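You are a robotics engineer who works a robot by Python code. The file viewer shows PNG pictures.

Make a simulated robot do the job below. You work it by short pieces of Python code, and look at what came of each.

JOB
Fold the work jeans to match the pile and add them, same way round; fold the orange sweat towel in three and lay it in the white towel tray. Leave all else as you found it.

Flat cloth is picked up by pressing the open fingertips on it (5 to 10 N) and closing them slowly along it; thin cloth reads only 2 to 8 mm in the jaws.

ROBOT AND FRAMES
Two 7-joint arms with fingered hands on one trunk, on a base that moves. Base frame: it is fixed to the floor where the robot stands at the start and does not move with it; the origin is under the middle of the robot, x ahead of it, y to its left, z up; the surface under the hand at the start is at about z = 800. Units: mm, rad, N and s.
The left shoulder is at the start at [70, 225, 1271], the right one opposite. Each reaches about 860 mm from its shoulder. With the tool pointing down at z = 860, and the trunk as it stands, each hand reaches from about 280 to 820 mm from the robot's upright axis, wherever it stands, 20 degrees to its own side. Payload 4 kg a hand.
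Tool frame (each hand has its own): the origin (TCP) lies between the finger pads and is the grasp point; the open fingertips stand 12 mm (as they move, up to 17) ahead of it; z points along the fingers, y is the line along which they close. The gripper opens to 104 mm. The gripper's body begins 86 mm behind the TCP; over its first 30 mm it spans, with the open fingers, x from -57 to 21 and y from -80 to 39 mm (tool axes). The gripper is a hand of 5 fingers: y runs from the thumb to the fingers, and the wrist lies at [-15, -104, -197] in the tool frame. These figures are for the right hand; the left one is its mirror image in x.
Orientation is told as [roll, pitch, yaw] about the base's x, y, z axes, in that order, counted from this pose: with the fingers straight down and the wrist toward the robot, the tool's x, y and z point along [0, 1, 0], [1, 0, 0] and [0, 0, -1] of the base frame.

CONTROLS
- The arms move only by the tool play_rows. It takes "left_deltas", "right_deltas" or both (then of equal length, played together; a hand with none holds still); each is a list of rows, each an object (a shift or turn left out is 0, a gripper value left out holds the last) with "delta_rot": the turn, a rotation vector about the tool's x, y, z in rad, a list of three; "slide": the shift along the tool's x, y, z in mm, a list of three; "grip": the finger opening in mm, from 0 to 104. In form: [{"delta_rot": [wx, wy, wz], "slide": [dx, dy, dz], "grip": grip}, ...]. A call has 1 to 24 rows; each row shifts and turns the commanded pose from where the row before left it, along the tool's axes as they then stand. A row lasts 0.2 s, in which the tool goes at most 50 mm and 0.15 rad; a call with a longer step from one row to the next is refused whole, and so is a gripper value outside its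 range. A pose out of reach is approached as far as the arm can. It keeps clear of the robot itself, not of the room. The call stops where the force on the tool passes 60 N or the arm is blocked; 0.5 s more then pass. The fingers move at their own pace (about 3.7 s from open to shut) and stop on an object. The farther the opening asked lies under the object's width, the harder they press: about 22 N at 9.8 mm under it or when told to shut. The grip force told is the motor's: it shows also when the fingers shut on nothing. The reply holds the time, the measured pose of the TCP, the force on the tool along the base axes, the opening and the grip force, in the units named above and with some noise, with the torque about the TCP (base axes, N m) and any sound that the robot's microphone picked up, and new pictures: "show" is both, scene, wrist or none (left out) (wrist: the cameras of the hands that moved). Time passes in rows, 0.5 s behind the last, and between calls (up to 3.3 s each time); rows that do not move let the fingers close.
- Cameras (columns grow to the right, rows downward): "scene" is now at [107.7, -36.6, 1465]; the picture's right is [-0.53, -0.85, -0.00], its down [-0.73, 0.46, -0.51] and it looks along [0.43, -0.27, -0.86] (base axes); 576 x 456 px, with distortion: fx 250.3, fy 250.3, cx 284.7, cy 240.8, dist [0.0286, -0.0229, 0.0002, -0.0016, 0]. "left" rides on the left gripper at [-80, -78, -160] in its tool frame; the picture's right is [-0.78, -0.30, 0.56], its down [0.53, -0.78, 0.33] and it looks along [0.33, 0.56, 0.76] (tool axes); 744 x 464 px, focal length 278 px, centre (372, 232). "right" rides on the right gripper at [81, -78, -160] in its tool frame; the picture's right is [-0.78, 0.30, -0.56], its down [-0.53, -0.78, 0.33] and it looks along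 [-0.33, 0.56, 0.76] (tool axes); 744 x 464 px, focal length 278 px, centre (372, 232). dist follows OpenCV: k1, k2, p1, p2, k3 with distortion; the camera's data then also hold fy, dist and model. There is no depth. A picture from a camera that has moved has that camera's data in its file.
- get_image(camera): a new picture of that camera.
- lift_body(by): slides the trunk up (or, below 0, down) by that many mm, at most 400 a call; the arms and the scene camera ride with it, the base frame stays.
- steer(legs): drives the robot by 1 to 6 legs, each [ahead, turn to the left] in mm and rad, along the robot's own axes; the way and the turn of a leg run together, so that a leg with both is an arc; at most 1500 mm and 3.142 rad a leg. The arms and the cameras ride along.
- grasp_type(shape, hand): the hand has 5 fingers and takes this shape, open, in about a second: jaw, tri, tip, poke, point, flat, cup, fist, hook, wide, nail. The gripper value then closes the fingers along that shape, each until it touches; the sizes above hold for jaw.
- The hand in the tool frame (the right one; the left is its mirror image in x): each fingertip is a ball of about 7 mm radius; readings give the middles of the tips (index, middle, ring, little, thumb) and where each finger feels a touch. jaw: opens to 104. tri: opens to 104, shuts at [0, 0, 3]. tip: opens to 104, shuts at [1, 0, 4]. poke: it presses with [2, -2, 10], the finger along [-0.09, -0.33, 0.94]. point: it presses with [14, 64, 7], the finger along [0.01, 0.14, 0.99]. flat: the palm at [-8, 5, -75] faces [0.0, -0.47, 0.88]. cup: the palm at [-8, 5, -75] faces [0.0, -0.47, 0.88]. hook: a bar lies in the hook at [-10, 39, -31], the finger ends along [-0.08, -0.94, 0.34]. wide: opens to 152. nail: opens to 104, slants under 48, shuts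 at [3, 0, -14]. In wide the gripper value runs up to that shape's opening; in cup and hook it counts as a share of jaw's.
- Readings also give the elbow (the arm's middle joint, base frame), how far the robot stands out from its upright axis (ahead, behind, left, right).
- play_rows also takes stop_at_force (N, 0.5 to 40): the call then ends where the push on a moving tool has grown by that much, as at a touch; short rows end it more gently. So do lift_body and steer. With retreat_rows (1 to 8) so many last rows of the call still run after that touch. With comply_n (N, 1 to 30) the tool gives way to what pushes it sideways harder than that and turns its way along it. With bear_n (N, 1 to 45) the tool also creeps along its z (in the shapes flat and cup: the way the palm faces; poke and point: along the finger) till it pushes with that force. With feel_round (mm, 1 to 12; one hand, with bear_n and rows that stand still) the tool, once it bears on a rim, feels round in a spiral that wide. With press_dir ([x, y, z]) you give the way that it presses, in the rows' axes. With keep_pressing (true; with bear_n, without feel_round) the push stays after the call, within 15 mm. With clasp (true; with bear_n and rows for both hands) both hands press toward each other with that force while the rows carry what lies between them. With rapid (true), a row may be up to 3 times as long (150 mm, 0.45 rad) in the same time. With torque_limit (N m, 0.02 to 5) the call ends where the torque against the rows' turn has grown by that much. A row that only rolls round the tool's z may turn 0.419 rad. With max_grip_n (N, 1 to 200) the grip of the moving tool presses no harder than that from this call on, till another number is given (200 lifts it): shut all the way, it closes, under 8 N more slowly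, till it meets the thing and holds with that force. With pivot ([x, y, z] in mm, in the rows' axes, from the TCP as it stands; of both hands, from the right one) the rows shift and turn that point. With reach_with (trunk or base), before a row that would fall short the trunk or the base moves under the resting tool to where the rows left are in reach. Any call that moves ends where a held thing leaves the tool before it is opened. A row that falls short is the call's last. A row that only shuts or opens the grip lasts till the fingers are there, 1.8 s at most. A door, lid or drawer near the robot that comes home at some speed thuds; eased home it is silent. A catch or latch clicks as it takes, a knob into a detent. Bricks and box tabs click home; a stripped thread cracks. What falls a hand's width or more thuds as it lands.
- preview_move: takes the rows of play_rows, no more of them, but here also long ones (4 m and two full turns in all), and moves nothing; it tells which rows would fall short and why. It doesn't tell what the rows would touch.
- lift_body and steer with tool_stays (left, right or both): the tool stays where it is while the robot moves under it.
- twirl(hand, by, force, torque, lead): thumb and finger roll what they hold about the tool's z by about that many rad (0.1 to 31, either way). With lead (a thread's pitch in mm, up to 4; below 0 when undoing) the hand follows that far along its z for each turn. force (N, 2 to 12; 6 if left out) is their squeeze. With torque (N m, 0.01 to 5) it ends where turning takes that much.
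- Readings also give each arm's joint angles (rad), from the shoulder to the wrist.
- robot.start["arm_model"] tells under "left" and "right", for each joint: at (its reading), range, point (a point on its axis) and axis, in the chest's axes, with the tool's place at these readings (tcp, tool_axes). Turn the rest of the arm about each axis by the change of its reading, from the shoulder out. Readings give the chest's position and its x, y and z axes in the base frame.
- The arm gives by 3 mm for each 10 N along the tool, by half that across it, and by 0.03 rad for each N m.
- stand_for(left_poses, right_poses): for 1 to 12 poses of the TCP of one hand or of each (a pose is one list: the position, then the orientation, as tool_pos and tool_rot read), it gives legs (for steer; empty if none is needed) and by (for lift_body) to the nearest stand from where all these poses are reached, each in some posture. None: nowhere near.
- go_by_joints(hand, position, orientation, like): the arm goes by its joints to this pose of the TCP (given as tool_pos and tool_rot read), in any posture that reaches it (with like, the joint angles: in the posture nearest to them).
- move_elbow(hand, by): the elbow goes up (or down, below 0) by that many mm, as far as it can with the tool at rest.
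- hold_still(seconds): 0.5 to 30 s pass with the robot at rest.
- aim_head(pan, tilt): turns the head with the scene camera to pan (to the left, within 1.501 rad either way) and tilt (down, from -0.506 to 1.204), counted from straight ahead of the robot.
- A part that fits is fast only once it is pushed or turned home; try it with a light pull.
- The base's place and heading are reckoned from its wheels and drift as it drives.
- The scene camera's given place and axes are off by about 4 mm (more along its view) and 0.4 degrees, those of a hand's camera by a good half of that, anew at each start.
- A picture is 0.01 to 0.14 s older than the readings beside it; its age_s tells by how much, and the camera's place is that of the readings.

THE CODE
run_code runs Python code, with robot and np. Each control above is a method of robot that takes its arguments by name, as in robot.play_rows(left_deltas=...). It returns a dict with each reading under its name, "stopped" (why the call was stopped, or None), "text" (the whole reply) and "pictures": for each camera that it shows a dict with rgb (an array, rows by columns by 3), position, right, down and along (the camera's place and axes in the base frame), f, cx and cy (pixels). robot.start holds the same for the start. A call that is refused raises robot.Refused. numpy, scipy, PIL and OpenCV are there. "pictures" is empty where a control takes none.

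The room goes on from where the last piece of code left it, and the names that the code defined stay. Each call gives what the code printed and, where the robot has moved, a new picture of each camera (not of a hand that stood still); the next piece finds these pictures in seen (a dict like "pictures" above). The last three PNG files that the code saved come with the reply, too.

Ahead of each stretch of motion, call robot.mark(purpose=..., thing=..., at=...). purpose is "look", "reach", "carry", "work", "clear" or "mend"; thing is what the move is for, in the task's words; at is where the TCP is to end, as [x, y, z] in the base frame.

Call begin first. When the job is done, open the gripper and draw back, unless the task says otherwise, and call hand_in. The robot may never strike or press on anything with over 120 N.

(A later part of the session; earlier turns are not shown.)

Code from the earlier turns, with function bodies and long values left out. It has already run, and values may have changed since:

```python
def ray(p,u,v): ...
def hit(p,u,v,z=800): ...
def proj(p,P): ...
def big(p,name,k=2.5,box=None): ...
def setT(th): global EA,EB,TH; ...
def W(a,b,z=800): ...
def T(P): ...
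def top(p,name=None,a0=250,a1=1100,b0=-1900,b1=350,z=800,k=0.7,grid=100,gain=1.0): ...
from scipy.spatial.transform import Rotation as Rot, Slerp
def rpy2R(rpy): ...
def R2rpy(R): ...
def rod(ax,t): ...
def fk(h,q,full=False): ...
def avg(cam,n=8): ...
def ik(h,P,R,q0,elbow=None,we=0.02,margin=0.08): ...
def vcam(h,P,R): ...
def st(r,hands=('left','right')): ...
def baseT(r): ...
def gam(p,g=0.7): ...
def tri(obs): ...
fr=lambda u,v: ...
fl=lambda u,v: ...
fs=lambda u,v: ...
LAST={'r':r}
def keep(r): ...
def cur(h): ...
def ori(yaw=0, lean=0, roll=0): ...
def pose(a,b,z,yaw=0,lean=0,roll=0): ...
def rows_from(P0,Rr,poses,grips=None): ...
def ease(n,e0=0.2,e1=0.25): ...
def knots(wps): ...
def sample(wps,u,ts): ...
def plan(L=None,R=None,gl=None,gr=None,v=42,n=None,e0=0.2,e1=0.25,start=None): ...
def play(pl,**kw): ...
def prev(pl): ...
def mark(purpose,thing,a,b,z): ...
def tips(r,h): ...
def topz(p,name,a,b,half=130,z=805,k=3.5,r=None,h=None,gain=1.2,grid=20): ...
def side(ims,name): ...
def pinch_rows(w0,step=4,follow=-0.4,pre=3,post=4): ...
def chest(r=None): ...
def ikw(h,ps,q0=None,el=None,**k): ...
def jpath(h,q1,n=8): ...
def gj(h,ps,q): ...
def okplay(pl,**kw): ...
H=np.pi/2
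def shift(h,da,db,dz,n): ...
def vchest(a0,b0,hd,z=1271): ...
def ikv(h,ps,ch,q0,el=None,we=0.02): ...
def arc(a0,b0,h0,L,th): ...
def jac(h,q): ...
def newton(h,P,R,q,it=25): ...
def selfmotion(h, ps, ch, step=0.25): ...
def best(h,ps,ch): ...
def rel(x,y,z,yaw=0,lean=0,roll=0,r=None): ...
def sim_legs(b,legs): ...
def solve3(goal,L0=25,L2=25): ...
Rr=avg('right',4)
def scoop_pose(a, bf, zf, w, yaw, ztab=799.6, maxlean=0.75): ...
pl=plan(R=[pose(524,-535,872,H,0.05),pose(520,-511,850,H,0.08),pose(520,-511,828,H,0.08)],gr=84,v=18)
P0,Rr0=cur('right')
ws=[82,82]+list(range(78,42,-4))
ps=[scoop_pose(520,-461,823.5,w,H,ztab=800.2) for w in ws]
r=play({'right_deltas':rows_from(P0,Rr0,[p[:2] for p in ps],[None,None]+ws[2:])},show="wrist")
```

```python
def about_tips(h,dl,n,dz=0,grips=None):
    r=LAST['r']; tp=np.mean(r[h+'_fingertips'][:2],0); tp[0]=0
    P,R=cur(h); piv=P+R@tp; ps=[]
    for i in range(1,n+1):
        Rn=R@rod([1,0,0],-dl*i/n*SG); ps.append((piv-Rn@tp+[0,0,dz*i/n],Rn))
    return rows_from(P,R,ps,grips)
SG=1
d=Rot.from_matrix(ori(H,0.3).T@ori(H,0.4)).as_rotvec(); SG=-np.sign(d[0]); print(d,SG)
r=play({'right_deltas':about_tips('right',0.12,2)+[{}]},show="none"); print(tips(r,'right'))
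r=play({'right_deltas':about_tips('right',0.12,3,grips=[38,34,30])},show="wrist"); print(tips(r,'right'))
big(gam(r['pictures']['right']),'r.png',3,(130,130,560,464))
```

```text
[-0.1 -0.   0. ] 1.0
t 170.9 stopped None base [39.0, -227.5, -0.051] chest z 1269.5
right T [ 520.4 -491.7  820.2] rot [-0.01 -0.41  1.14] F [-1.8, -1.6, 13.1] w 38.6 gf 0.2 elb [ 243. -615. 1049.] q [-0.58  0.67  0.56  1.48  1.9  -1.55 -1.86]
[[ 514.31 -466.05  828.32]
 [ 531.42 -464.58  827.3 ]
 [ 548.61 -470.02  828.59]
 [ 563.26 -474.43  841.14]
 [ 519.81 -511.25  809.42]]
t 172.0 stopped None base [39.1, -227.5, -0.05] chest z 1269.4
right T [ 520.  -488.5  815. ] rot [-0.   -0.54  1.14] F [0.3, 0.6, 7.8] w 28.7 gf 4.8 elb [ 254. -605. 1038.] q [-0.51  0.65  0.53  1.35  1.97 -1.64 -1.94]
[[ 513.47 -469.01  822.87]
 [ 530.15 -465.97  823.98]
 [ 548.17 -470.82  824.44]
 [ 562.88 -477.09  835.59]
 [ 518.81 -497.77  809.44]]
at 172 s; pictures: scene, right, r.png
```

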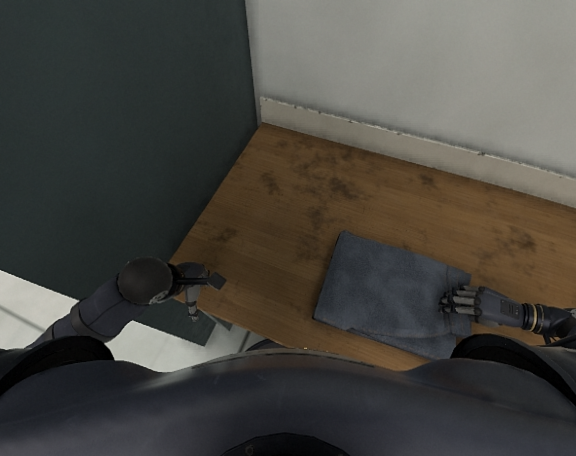

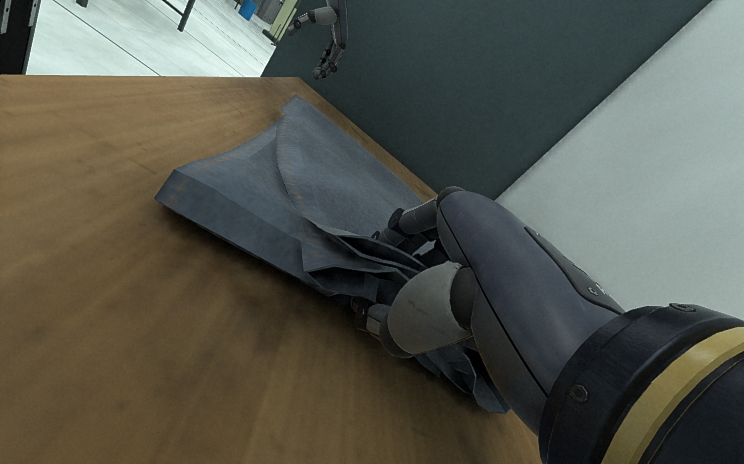

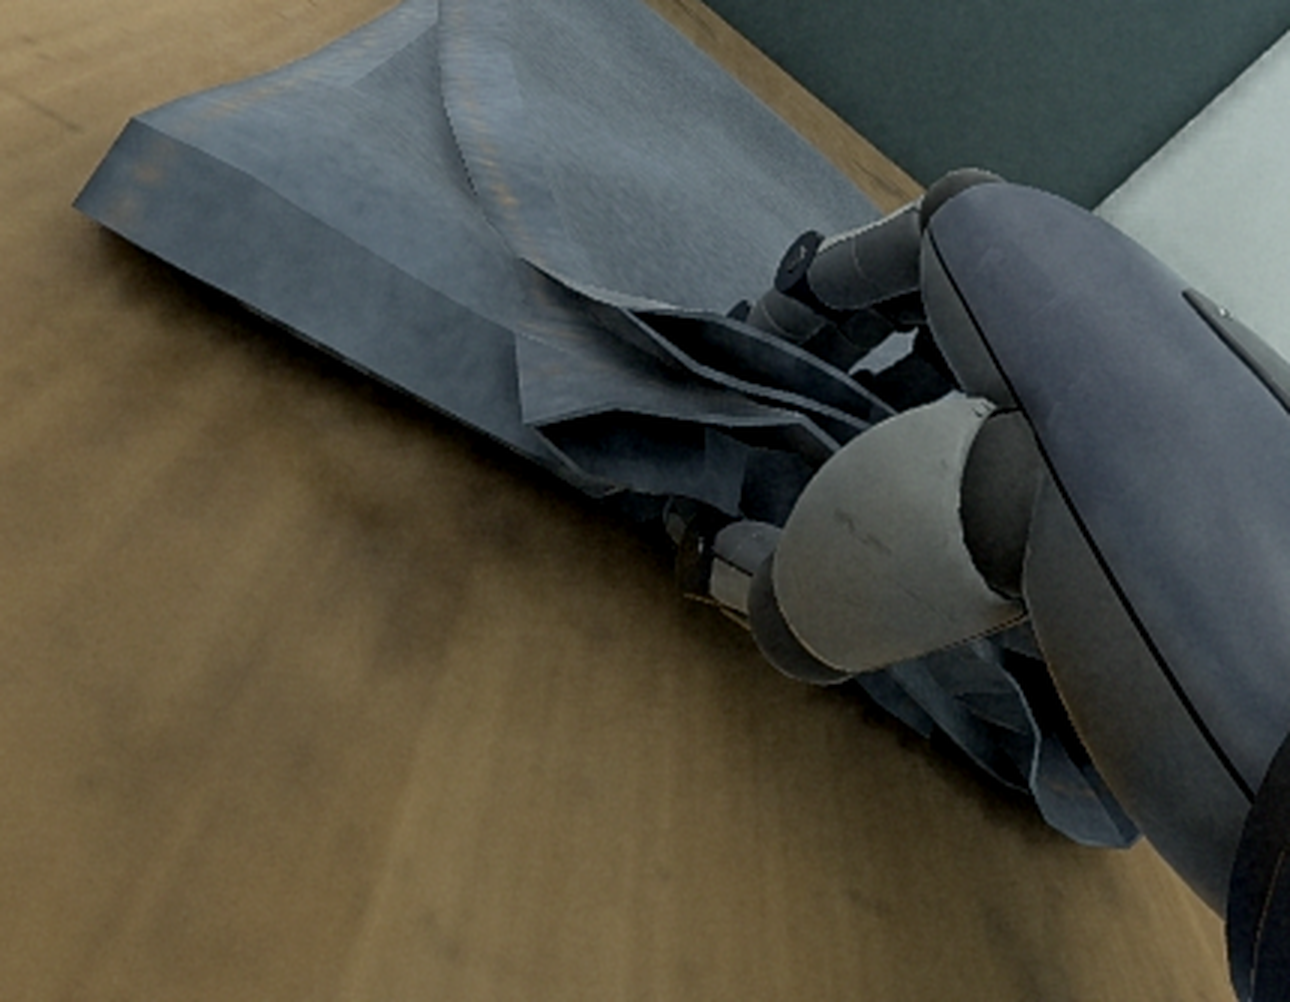

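```python
P,R=cur('right'); tp=np.array(r['right_fingertips'][4]); th=P+R@tp; ps=[]
for i in (1,2,3):
    Rn=R@rod([1,0,0],-0.18*i/3); ps.append((th+EB*12*i/3+[0,0,0.8*i/3]-Rn@tp,Rn))
r=play({'right_deltas':rows_from(P,R,ps)+[{'grip':0.0}]},show="wrist"); print(tips(r,'right'))
big(gam(r['pictures']['right']),'r.png',3,(130,130,560,464))
```

```text
t 173.6 stopped None base [39.1, -227.5, -0.051] chest z 1269.4
right T [ 520.  -479.9  816.2] rot [ 0.   -0.72  1.14] F [-2.0, -3.3, 5.3] w 19.8 gf 21.7 elb [ 271. -592. 1023.] q [-0.42  0.63  0.5   1.18  2.06 -1.77 -2.01]
[[ 513.1  -464.85  824.7 ]
 [ 531.5  -464.92  826.19]
 [ 548.41 -467.82  825.31]
 [ 563.04 -476.15  835.39]
 [ 519.17 -485.12  811.7 ]]
at 174 s; pictures: scene, right, r.png
```

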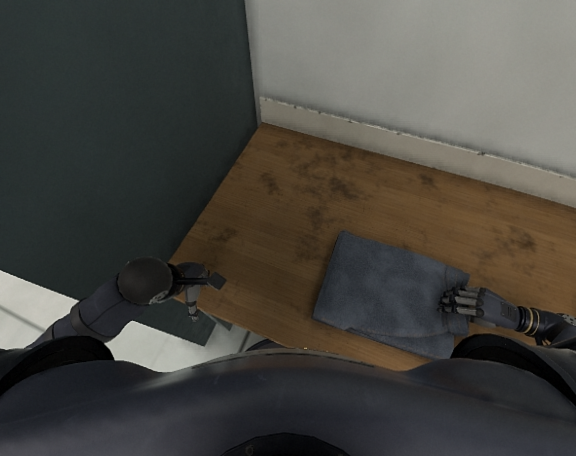

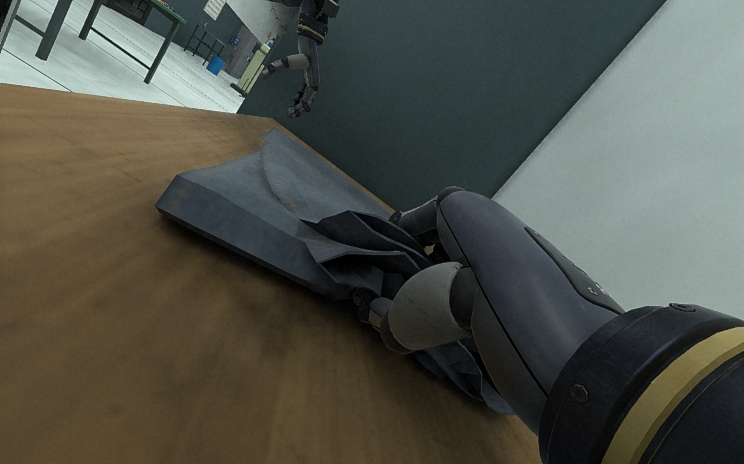

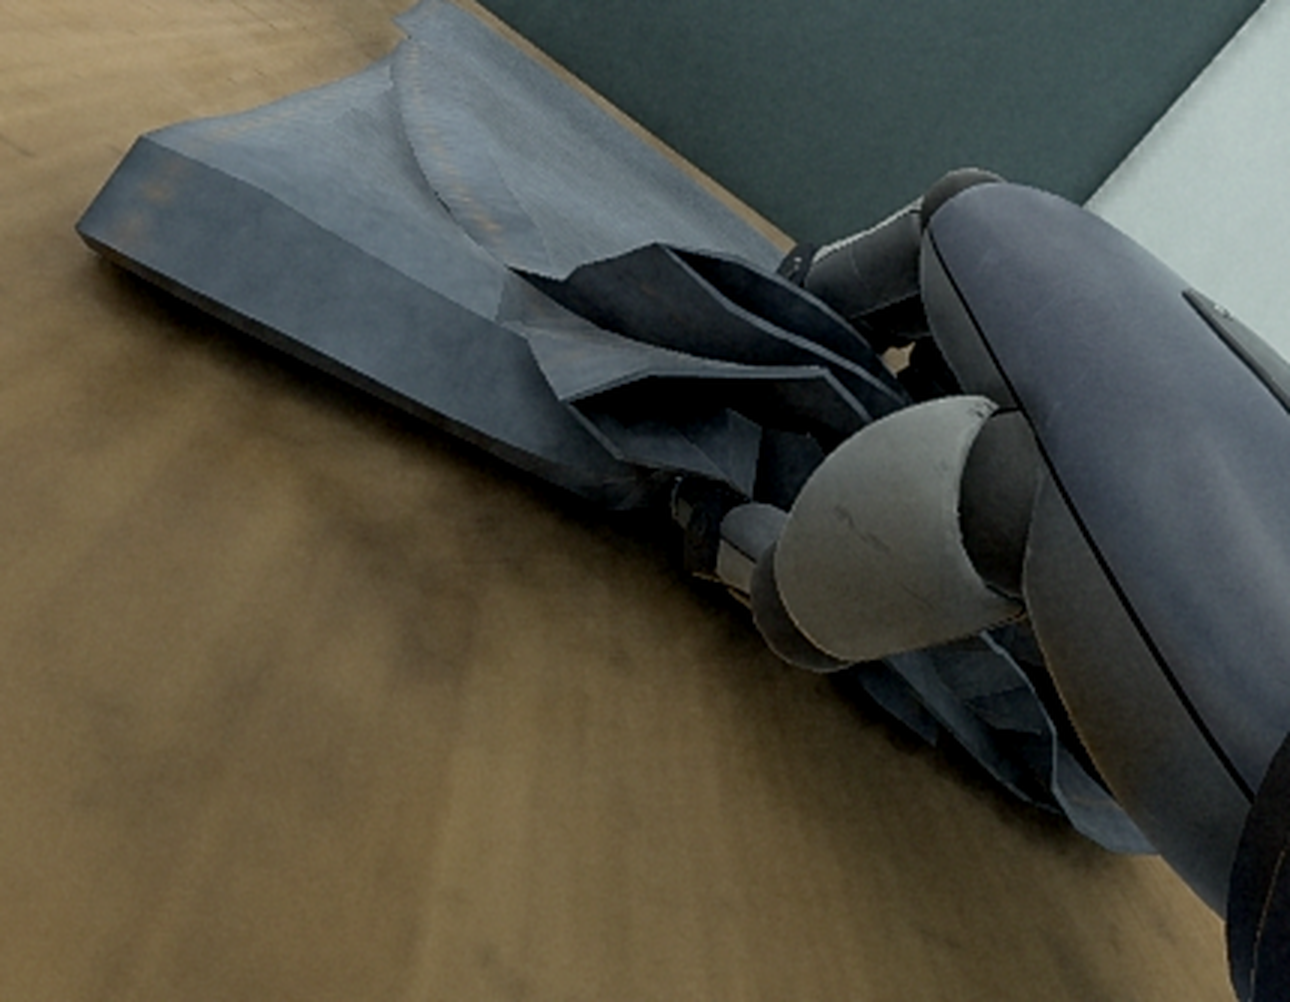

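```python
mark("carry","the folded work jeans",462,-1385,850)
r=okplay(plan(R=[pose(520,-474,845,H,0.72),pose(520,-462,885,H,0.68)],v=14),show="both"); print(tips(r,'right'))
big(gam(r['pictures']['right']),'r.png',3,(100,130,560,464))
```

```text
t 175.7 stopped None base [39.1, -227.5, -0.051] chest z 1270.1
right T [ 520.1 -460.   883. ] rot [ 0.   -0.68  1.14] F [-0.3, 2.2, -2.4] w 12.5 gf 21.7 elb [ 239. -607. 1042.] q [-0.57  0.63  0.61  1.52  2.12 -1.67 -1.79]
[[ 514.24 -445.08  889.85]
 [ 531.94 -445.77  888.11]
 [ 547.94 -449.5   889.19]
 [ 562.85 -459.01  898.96]
 [ 519.11 -464.91  878.25]]
at 176 s; pictures: scene, right, r.png
```

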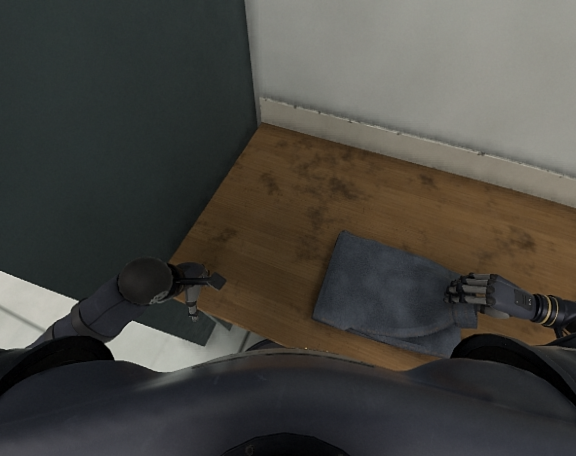

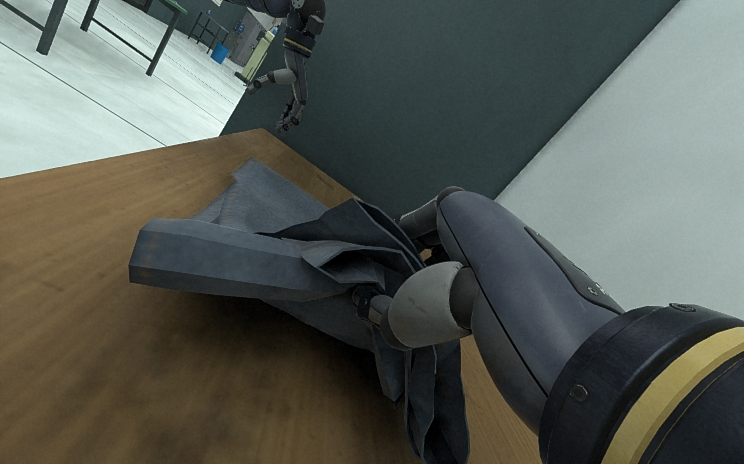

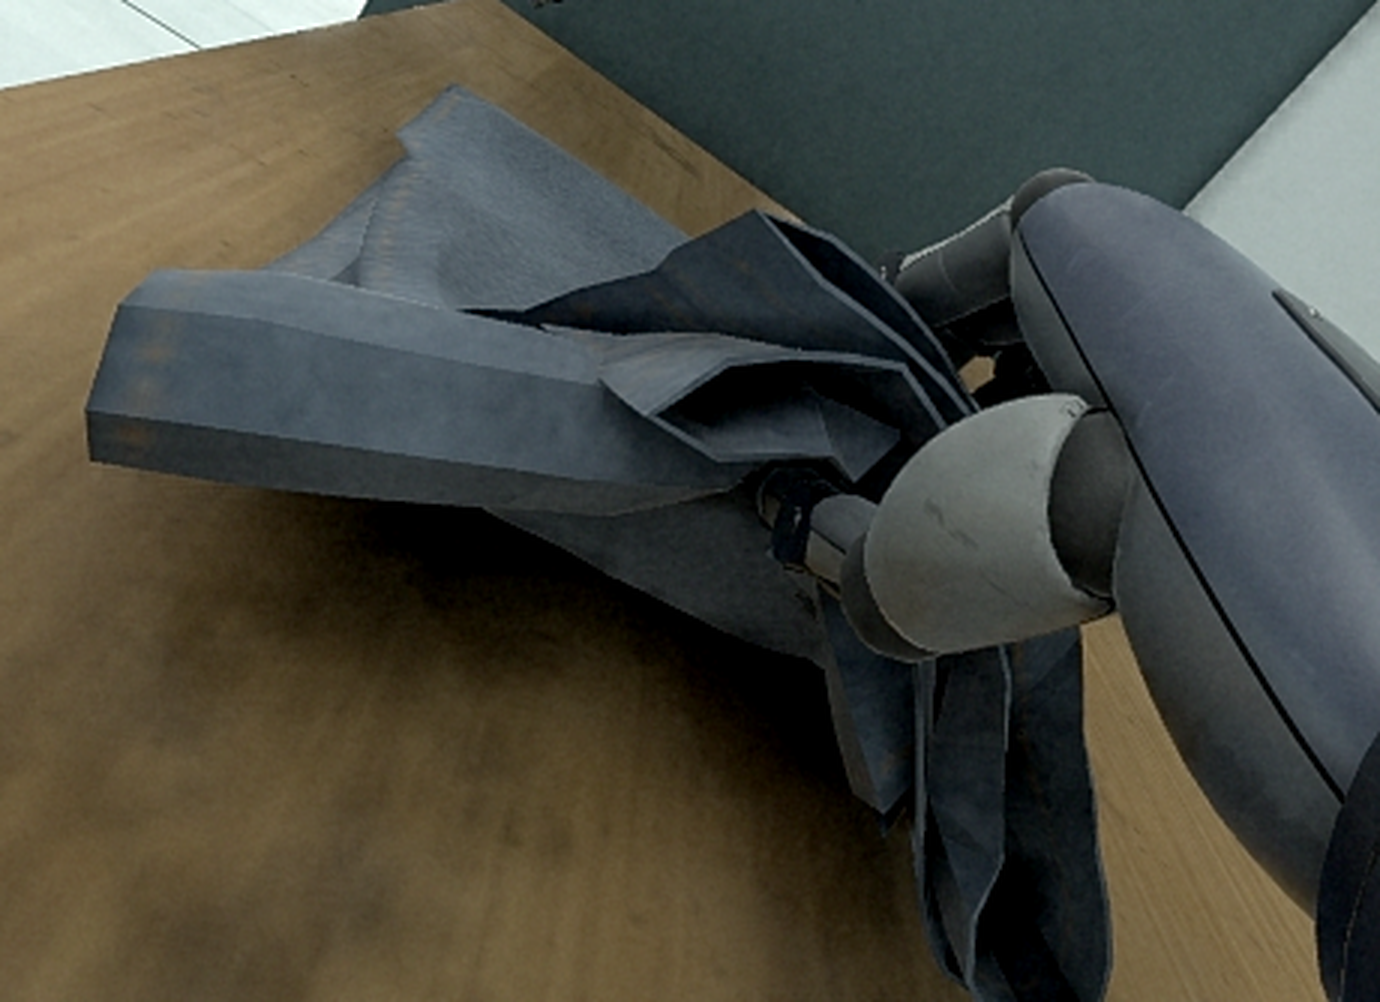

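```python
mark("work","the folded work jeans: take a deeper bite through all layers",520,-440,828)
r=okplay(plan(R=[pose(520,-472,840,H,0.78)],v=12)); print(tips(r,'right'))
P,R=cur('right'); th=P+R@np.array(r['right_fingertips'][4]); ps=[]; gs=[]
ws=[18,23,28,33,38,43,48,48,48,48,48]
for i,w in enumerate(ws):
    f=(i+1)/len(ws); t=th+EB*40*f**1.5+[0,0,-16*f**2]
    ps.append((t-R@np.array([0,-(w/2+7.5),2.7]),R))
r=play({'right_deltas':rows_from(P,R,ps,ws)},show="both"); print(tips(r,'right'))
big(gam(r['pictures']['right']),'r.png',3,(100,130,560,464))
```

```text
t 177.2 stopped None base [39.1, -227.5, -0.051] chest z 1270.1
right T [ 520.  -473.1  840.1] rot [-0.   -0.78  1.14] F [0.0, 0.6, -0.1] w 12.5 gf 22.2 elb [ 262. -593. 1025.] q [-0.45  0.62  0.53  1.25  2.12 -1.78 -1.96]
[[ 514.07 -458.85  848.28]
 [ 531.77 -459.36  846.56]
 [ 548.57 -464.8   847.15]
 [ 562.65 -473.54  856.25]
 [ 518.9  -477.23  835.19]]
t 180.0 stopped None base [39.1, -227.5, -0.051] chest z 1270.7
right T [ 519.2 -416.9  843.4] rot [-0.   -0.77  1.14] F [-1.0, -2.8, 1.9] w 47.9 gf 0.1 elb [ 245. -578. 1016.] q [-0.47  0.55  0.49  1.43  2.09 -1.65 -1.88]
[[ 512.92 -391.57  862.04]
 [ 529.82 -391.85  861.94]
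 [ 547.21 -394.71  864.92]
 [ 561.59 -400.98  876.15]
 [ 519.91 -436.24  819.64]]
at 180 s; pictures: scene, right, r.png
```

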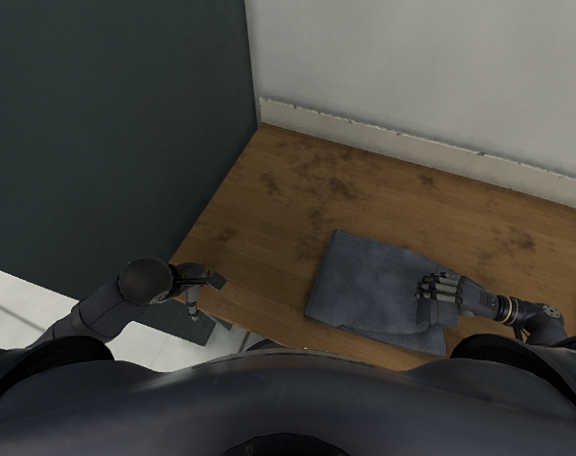

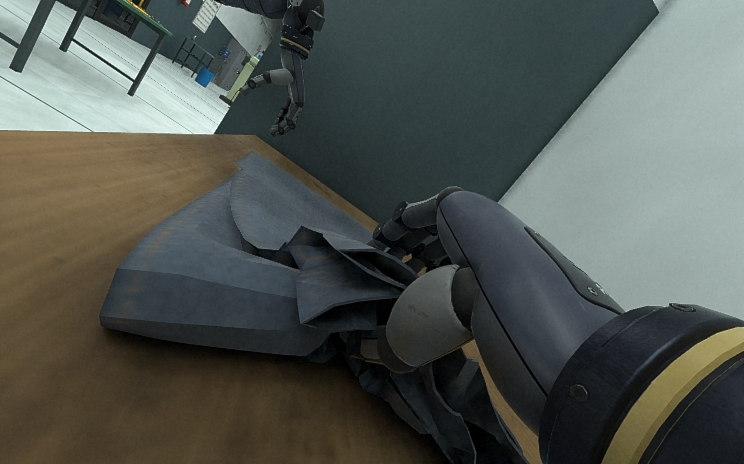

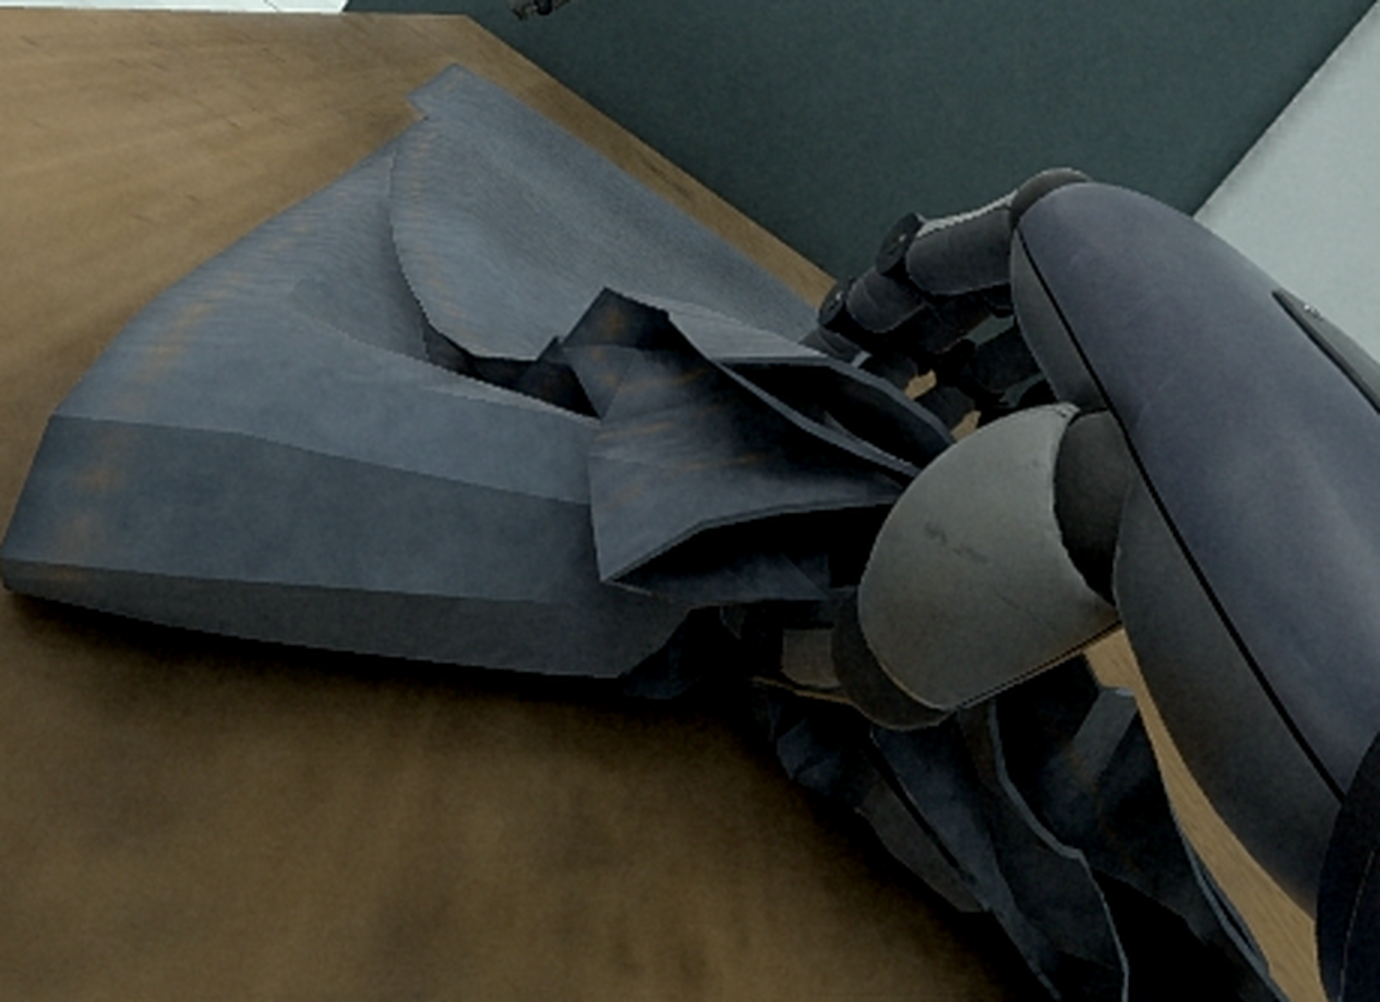

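```python
S9=avg('scene',4); top(gam(S9),'t5.png',z=820,b0=-650,b1=-50,a0=300,a1=750,k=2.2,grid=50)
Rr=avg('right',6); big(gam(Rr,0.45),'r.png',4,(200,190,540,464))
```

```text
at 180 s; pictures: t5.png, r.png
```

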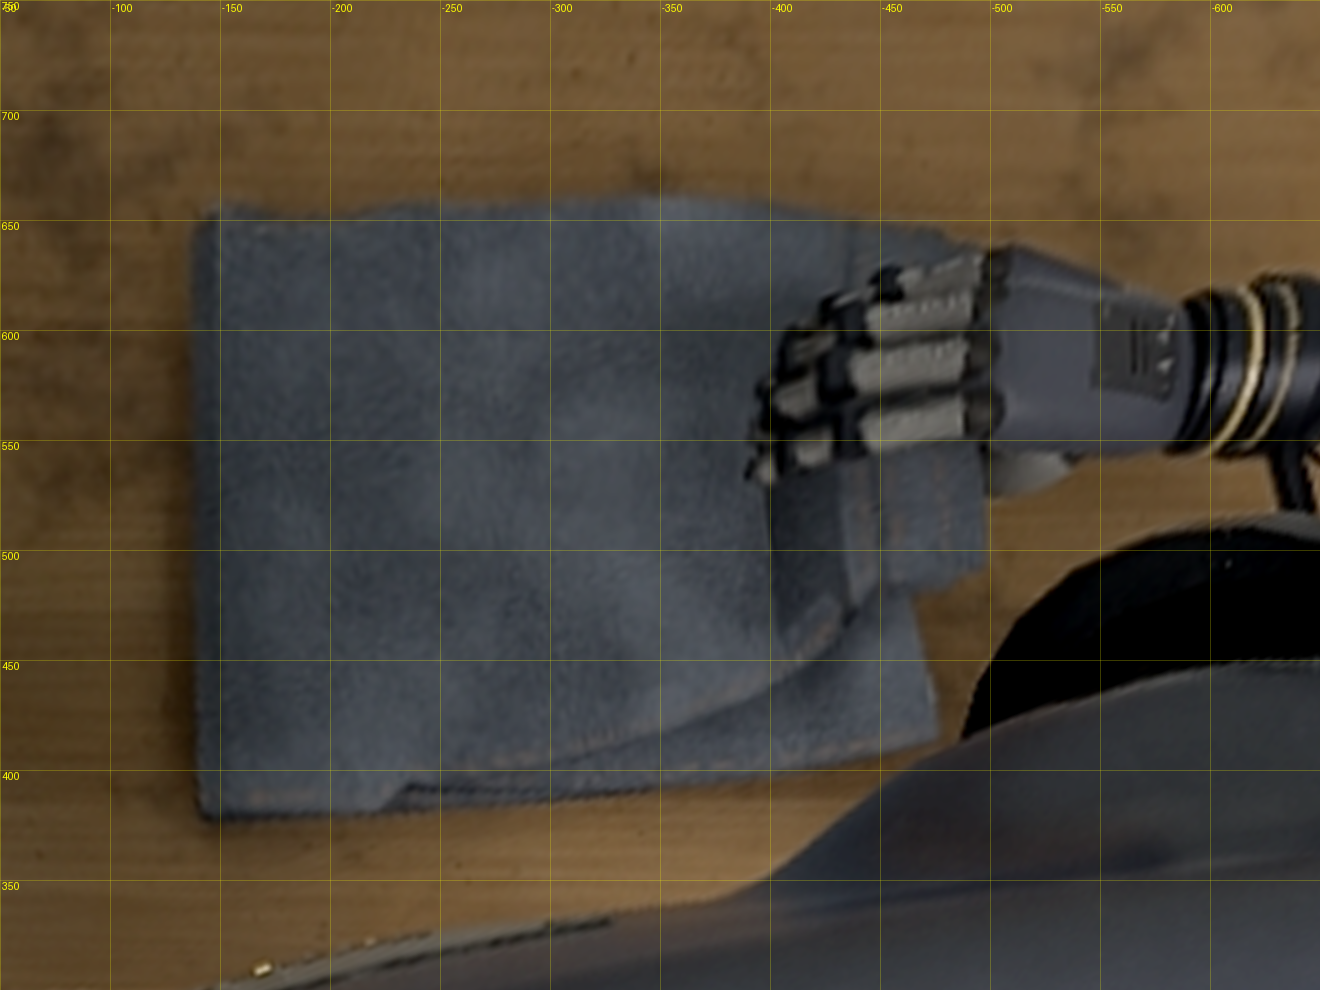

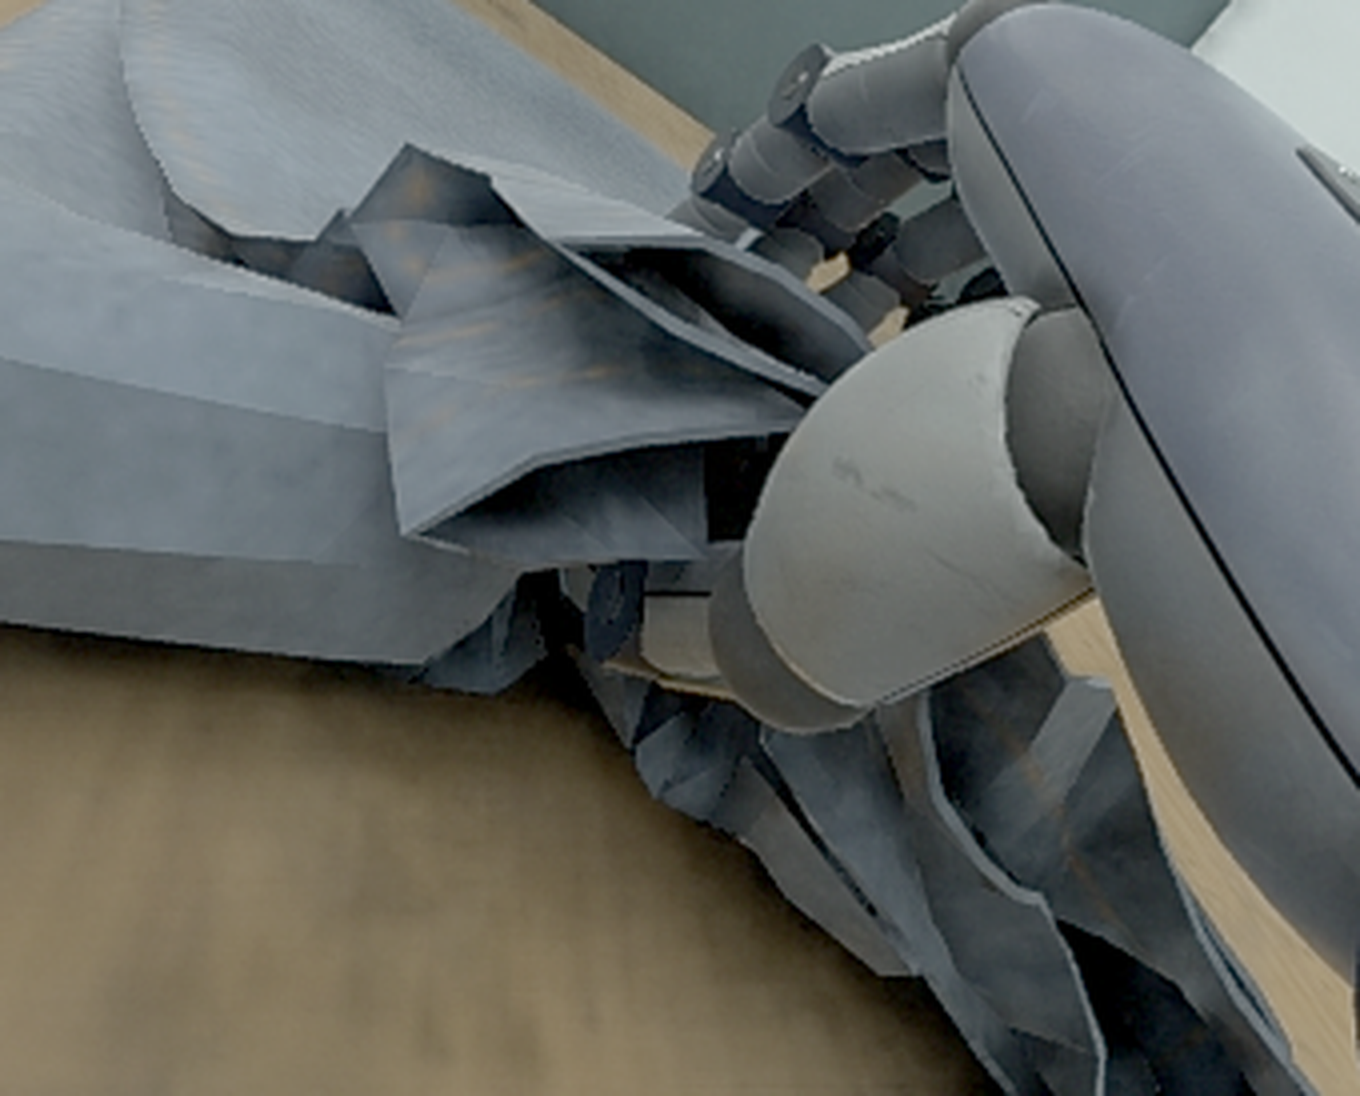

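```python
P,R=cur('right')
tgt=scoop_pose(520,-376,822.3,48,H,ztab=803)
pl=plan(R=[tgt[:2]],v=14); r=play(pl); print(tips(r,'right'),tgt[2])
```

```text
t 181.4 stopped None base [39.1, -227.5, -0.051] chest z 1270.8
right T [ 519.6 -406.3  823.4] rot [ 0.   -0.23  1.14] F [-1.7, -2.4, 11.2] w 48.5 gf 0.1 elb [ 235. -609. 1045.] q [-0.59  0.64  0.41  1.84  1.63 -1.32 -1.52]
[[ 513.35 -374.91  826.23]
 [ 530.25 -375.19  826.26]
 [ 547.65 -376.07  830.26]
 [ 562.05 -375.61  843.08]
 [ 520.19 -435.93  814.08]] 0.22680186552484854
at 181 s; pictures: scene, right
```

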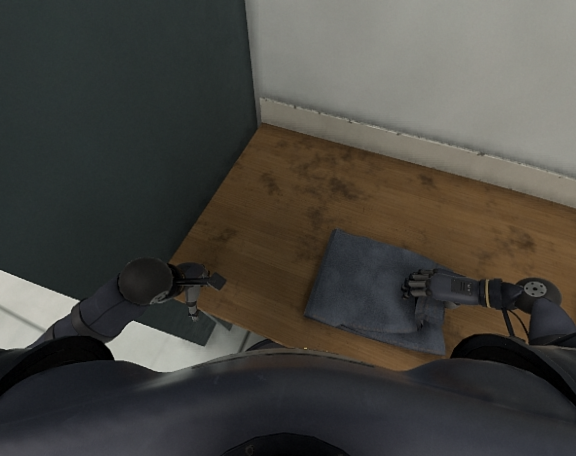

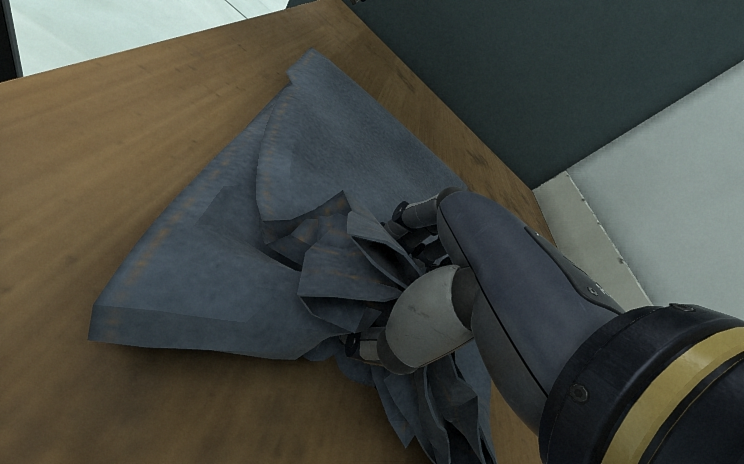

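```python
ws=[44,40,36,32,28,24]; ls=np.linspace(0.25,0.46,len(ws)); ps=[]
for w,l in zip(ws,ls):
    Rn=ori(H,l); ps.append((W(520,-376,822.8)-Rn@np.array([0,w/2+7,4.5]),Rn))
r=play({'right_deltas':rows_from(tgt[0],tgt[1],ps,ws)+[{'grip':0.0},{}]},show="both"); print(tips(r,'right'))
r=okplay(plan(R=[pose(520,-392,850,H,0.5),pose(520,-380,890,H,0.5)],v=14),show="both"); print(tips(r,'right'))
big(gam(r['pictures']['right'],0.55),'r.png',3,(100,130,560,464))
```

```text
t 183.5 stopped None base [39.1, -227.5, -0.051] chest z 1270.8
right T [ 520.2 -395.3  821.3] rot [-0.   -0.46  1.14] F [-1.9, -4.6, 10.3] w 19.8 gf 22.2 elb [ 235. -589. 1026.] q [-0.53  0.57  0.42  1.68  1.83 -1.41 -1.71]
[[ 515.19 -378.23  825.37]
 [ 531.09 -378.65  825.08]
 [ 548.38 -380.54  827.53]
 [ 562.85 -387.48  838.95]
 [ 519.68 -402.74  817.14]]
t 185.3 stopped None base [39.1, -227.5, -0.051] chest z 1270.3
right T [ 519.7 -378.6  886.7] rot [ 0.01 -0.5   1.13] F [-0.3, 0.5, -4.4] w 11.9 gf 21.9 elb [ 229. -603. 1040.] q [-0.59  0.6   0.5   1.87  1.9  -1.4  -1.54]
[[ 513.63 -363.08  890.29]
 [ 531.33 -364.68  889.96]
 [ 546.24 -368.77  890.69]
 [ 562.82 -376.06  900.81]
 [ 518.87 -385.77  881.53]]
at 185 s; pictures: scene, right, r.png
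```

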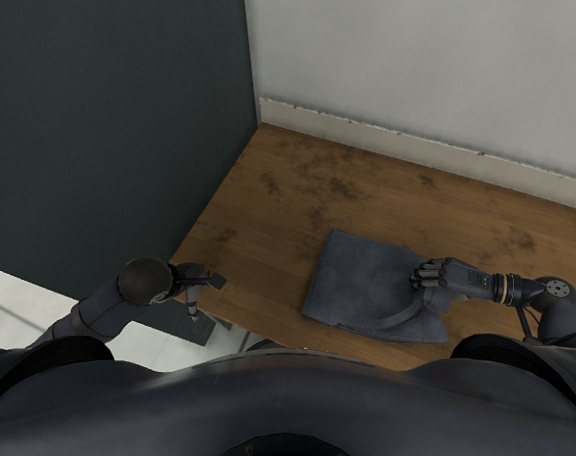

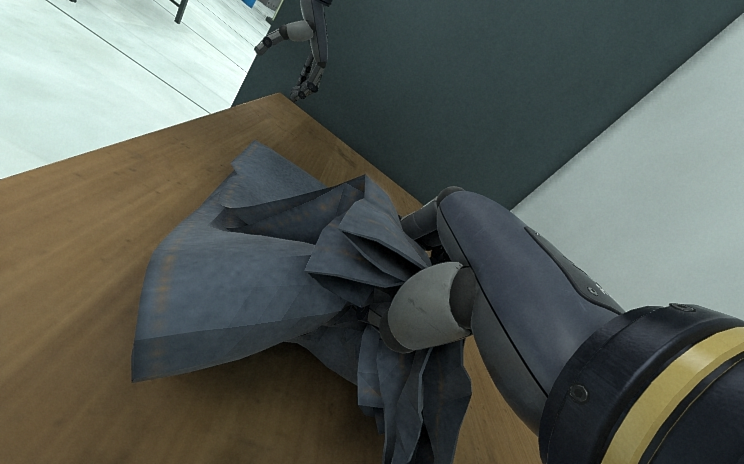

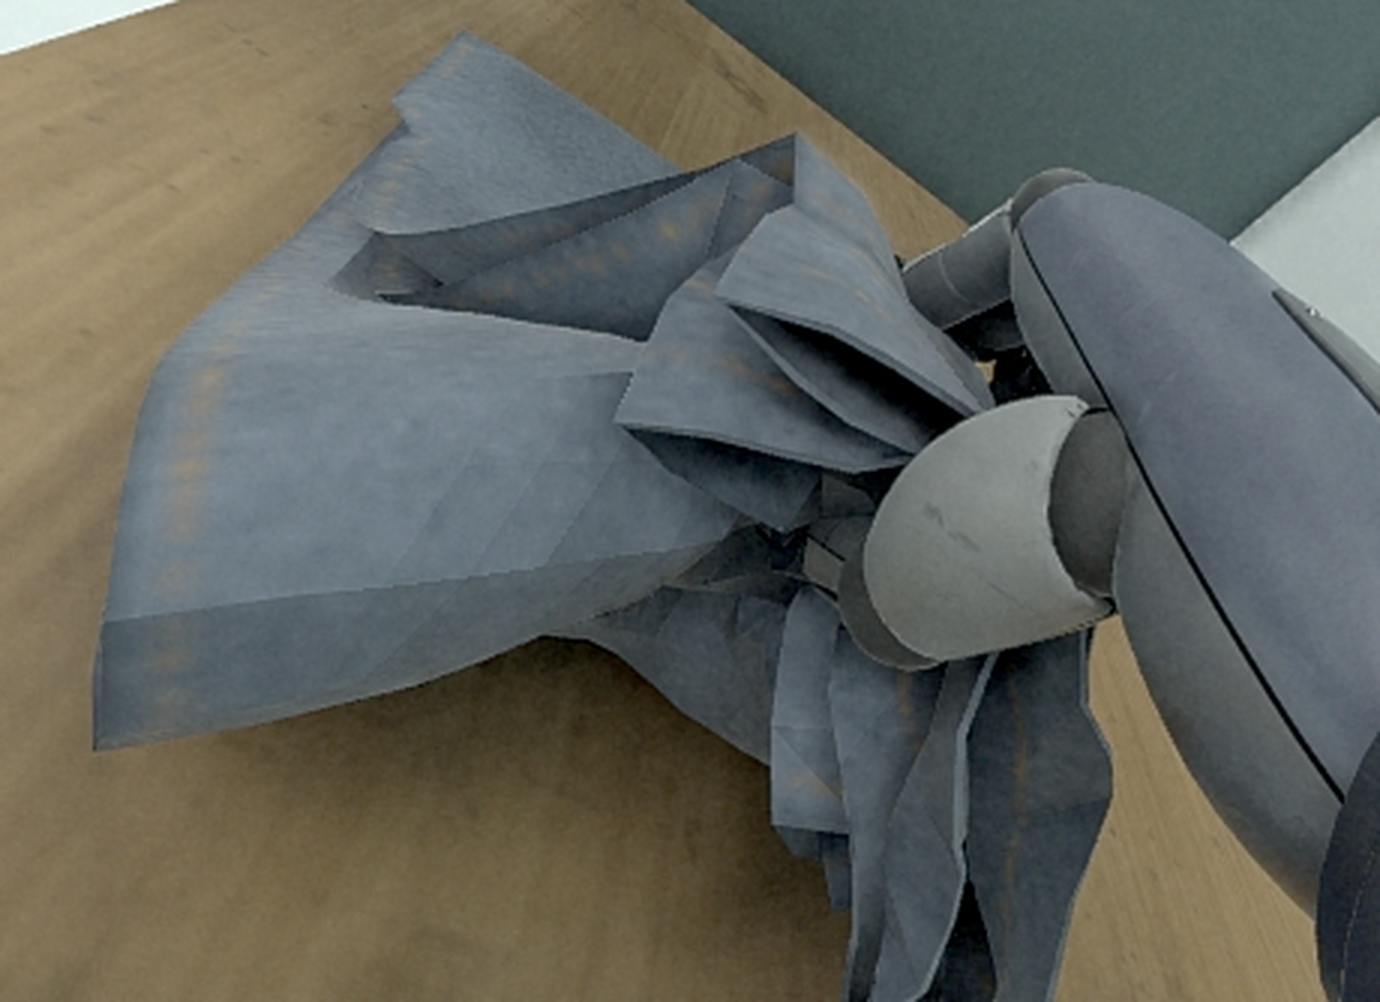

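```python
mark("carry","the folded work jeans",500,-1385,850)
pl=plan(R=[pose(520,-352,970,H,0.45),pose(520,-318,1050,H,0.4),pose(520,-320,1125,H-0.1,0.4)],L=[pose(320,85,900,0.38,-0.3),pose(360,75,930,0.38,-0.2),pose(400,70,950,0.38,-0.1)],v=28)
r=okplay(pl,show="both"); r=play({'right_deltas':[{}]*3},show="both"); print(r['right_mean force'])
big(gam(r['pictures']['scene']),'s.png',4,(250,130,576,380))
```

```text
Traceback (most recent call last):
  File "code65", line 4, in <module>
    r=okplay(pl,show="both"); r=play({'right_deltas':[{}]*3},show="both"); print(r['right_mean force'])
  File "code26", line 14, in okplay
    if 'every row is in reach' not in t: raise RuntimeError(t)
                                         ^^^^^^^^^^^^^^^^^^^^^
RuntimeError: left hand would fall short: row 3, 4, 5 (row 3: joint 4 at its end (1 is at the shoulder); short by 6.0 mm and 0.0 rad; the last pose is in reach with the trunk moved by 50.0 mm; with reach_with the robot looks for a place from which the rows are in reach)
left fingertips at the last pose, as now bent (base frame): [[438.0, -112.0, 941.0], [439.0, -95.0, 941.0], [442.0, -78.0, 945.0], [444.0, -63.0, 960.0], [344.0, -101.0, 952.0]]
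right fingertips at the last pose, as now bent (base frame): [[340.0, -492.0, 1127.0], [354.0, -502.0, 1126.0], [366.0, -513.0, 1128.0], [376.0, -527.0, 1139.0], [333.0, -515.0, 1120.0]]
at 185 s; pictures: scene
```

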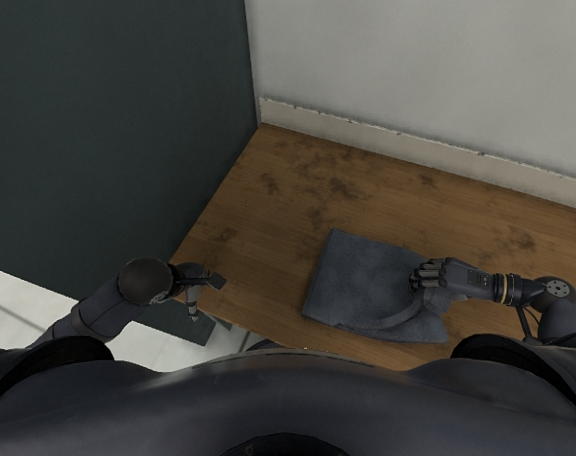

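```python
pl=plan(R=[pose(520,-352,970,H,0.45),pose(520,-318,1050,H,0.4),pose(520,-320,1125,H-0.1,0.4)],L=[pose(360,85,890,0.38,-0.3),pose(410,75,920,0.38,-0.25),pose(450,70,940,0.38,-0.2)],v=28)
r=okplay(pl,show="both"); r=keep(robot.hold_still(seconds=0.5)); print(r['right_force'],r['right_width'])
big(gam(avg('scene',3)),'s.png',4,(250,130,576,380)); big(gam(avg('right',2),0.6),'r.png',2)
```

```text
t 188.3 stopped None base [39.1, -227.5, -0.051] chest z 1269.5
left T [450.6  69.9 939.1] rot [ 0.01  0.21 -0.05] F [1.1, 0.0, -0.6] w 78.5 gf 0.1 elb [170. 204. 984.] q [ 0.32  0.43 -0.65  2.31  0.27 -1.93  0.82]
right T [ 520.2 -320.4 1124.3] rot [ 0.   -0.4   1.04] F [-0.9, 0.3, -4.9] w 8.2 gf 21.9 elb [ 310. -652. 1098.] q [-0.49  0.92  0.87  2.41  2.   -1.32 -0.62]
[-0.9, 0.4, -5.1] 8.2
at 190 s; pictures: scene, right, left, s.png, r.png
```

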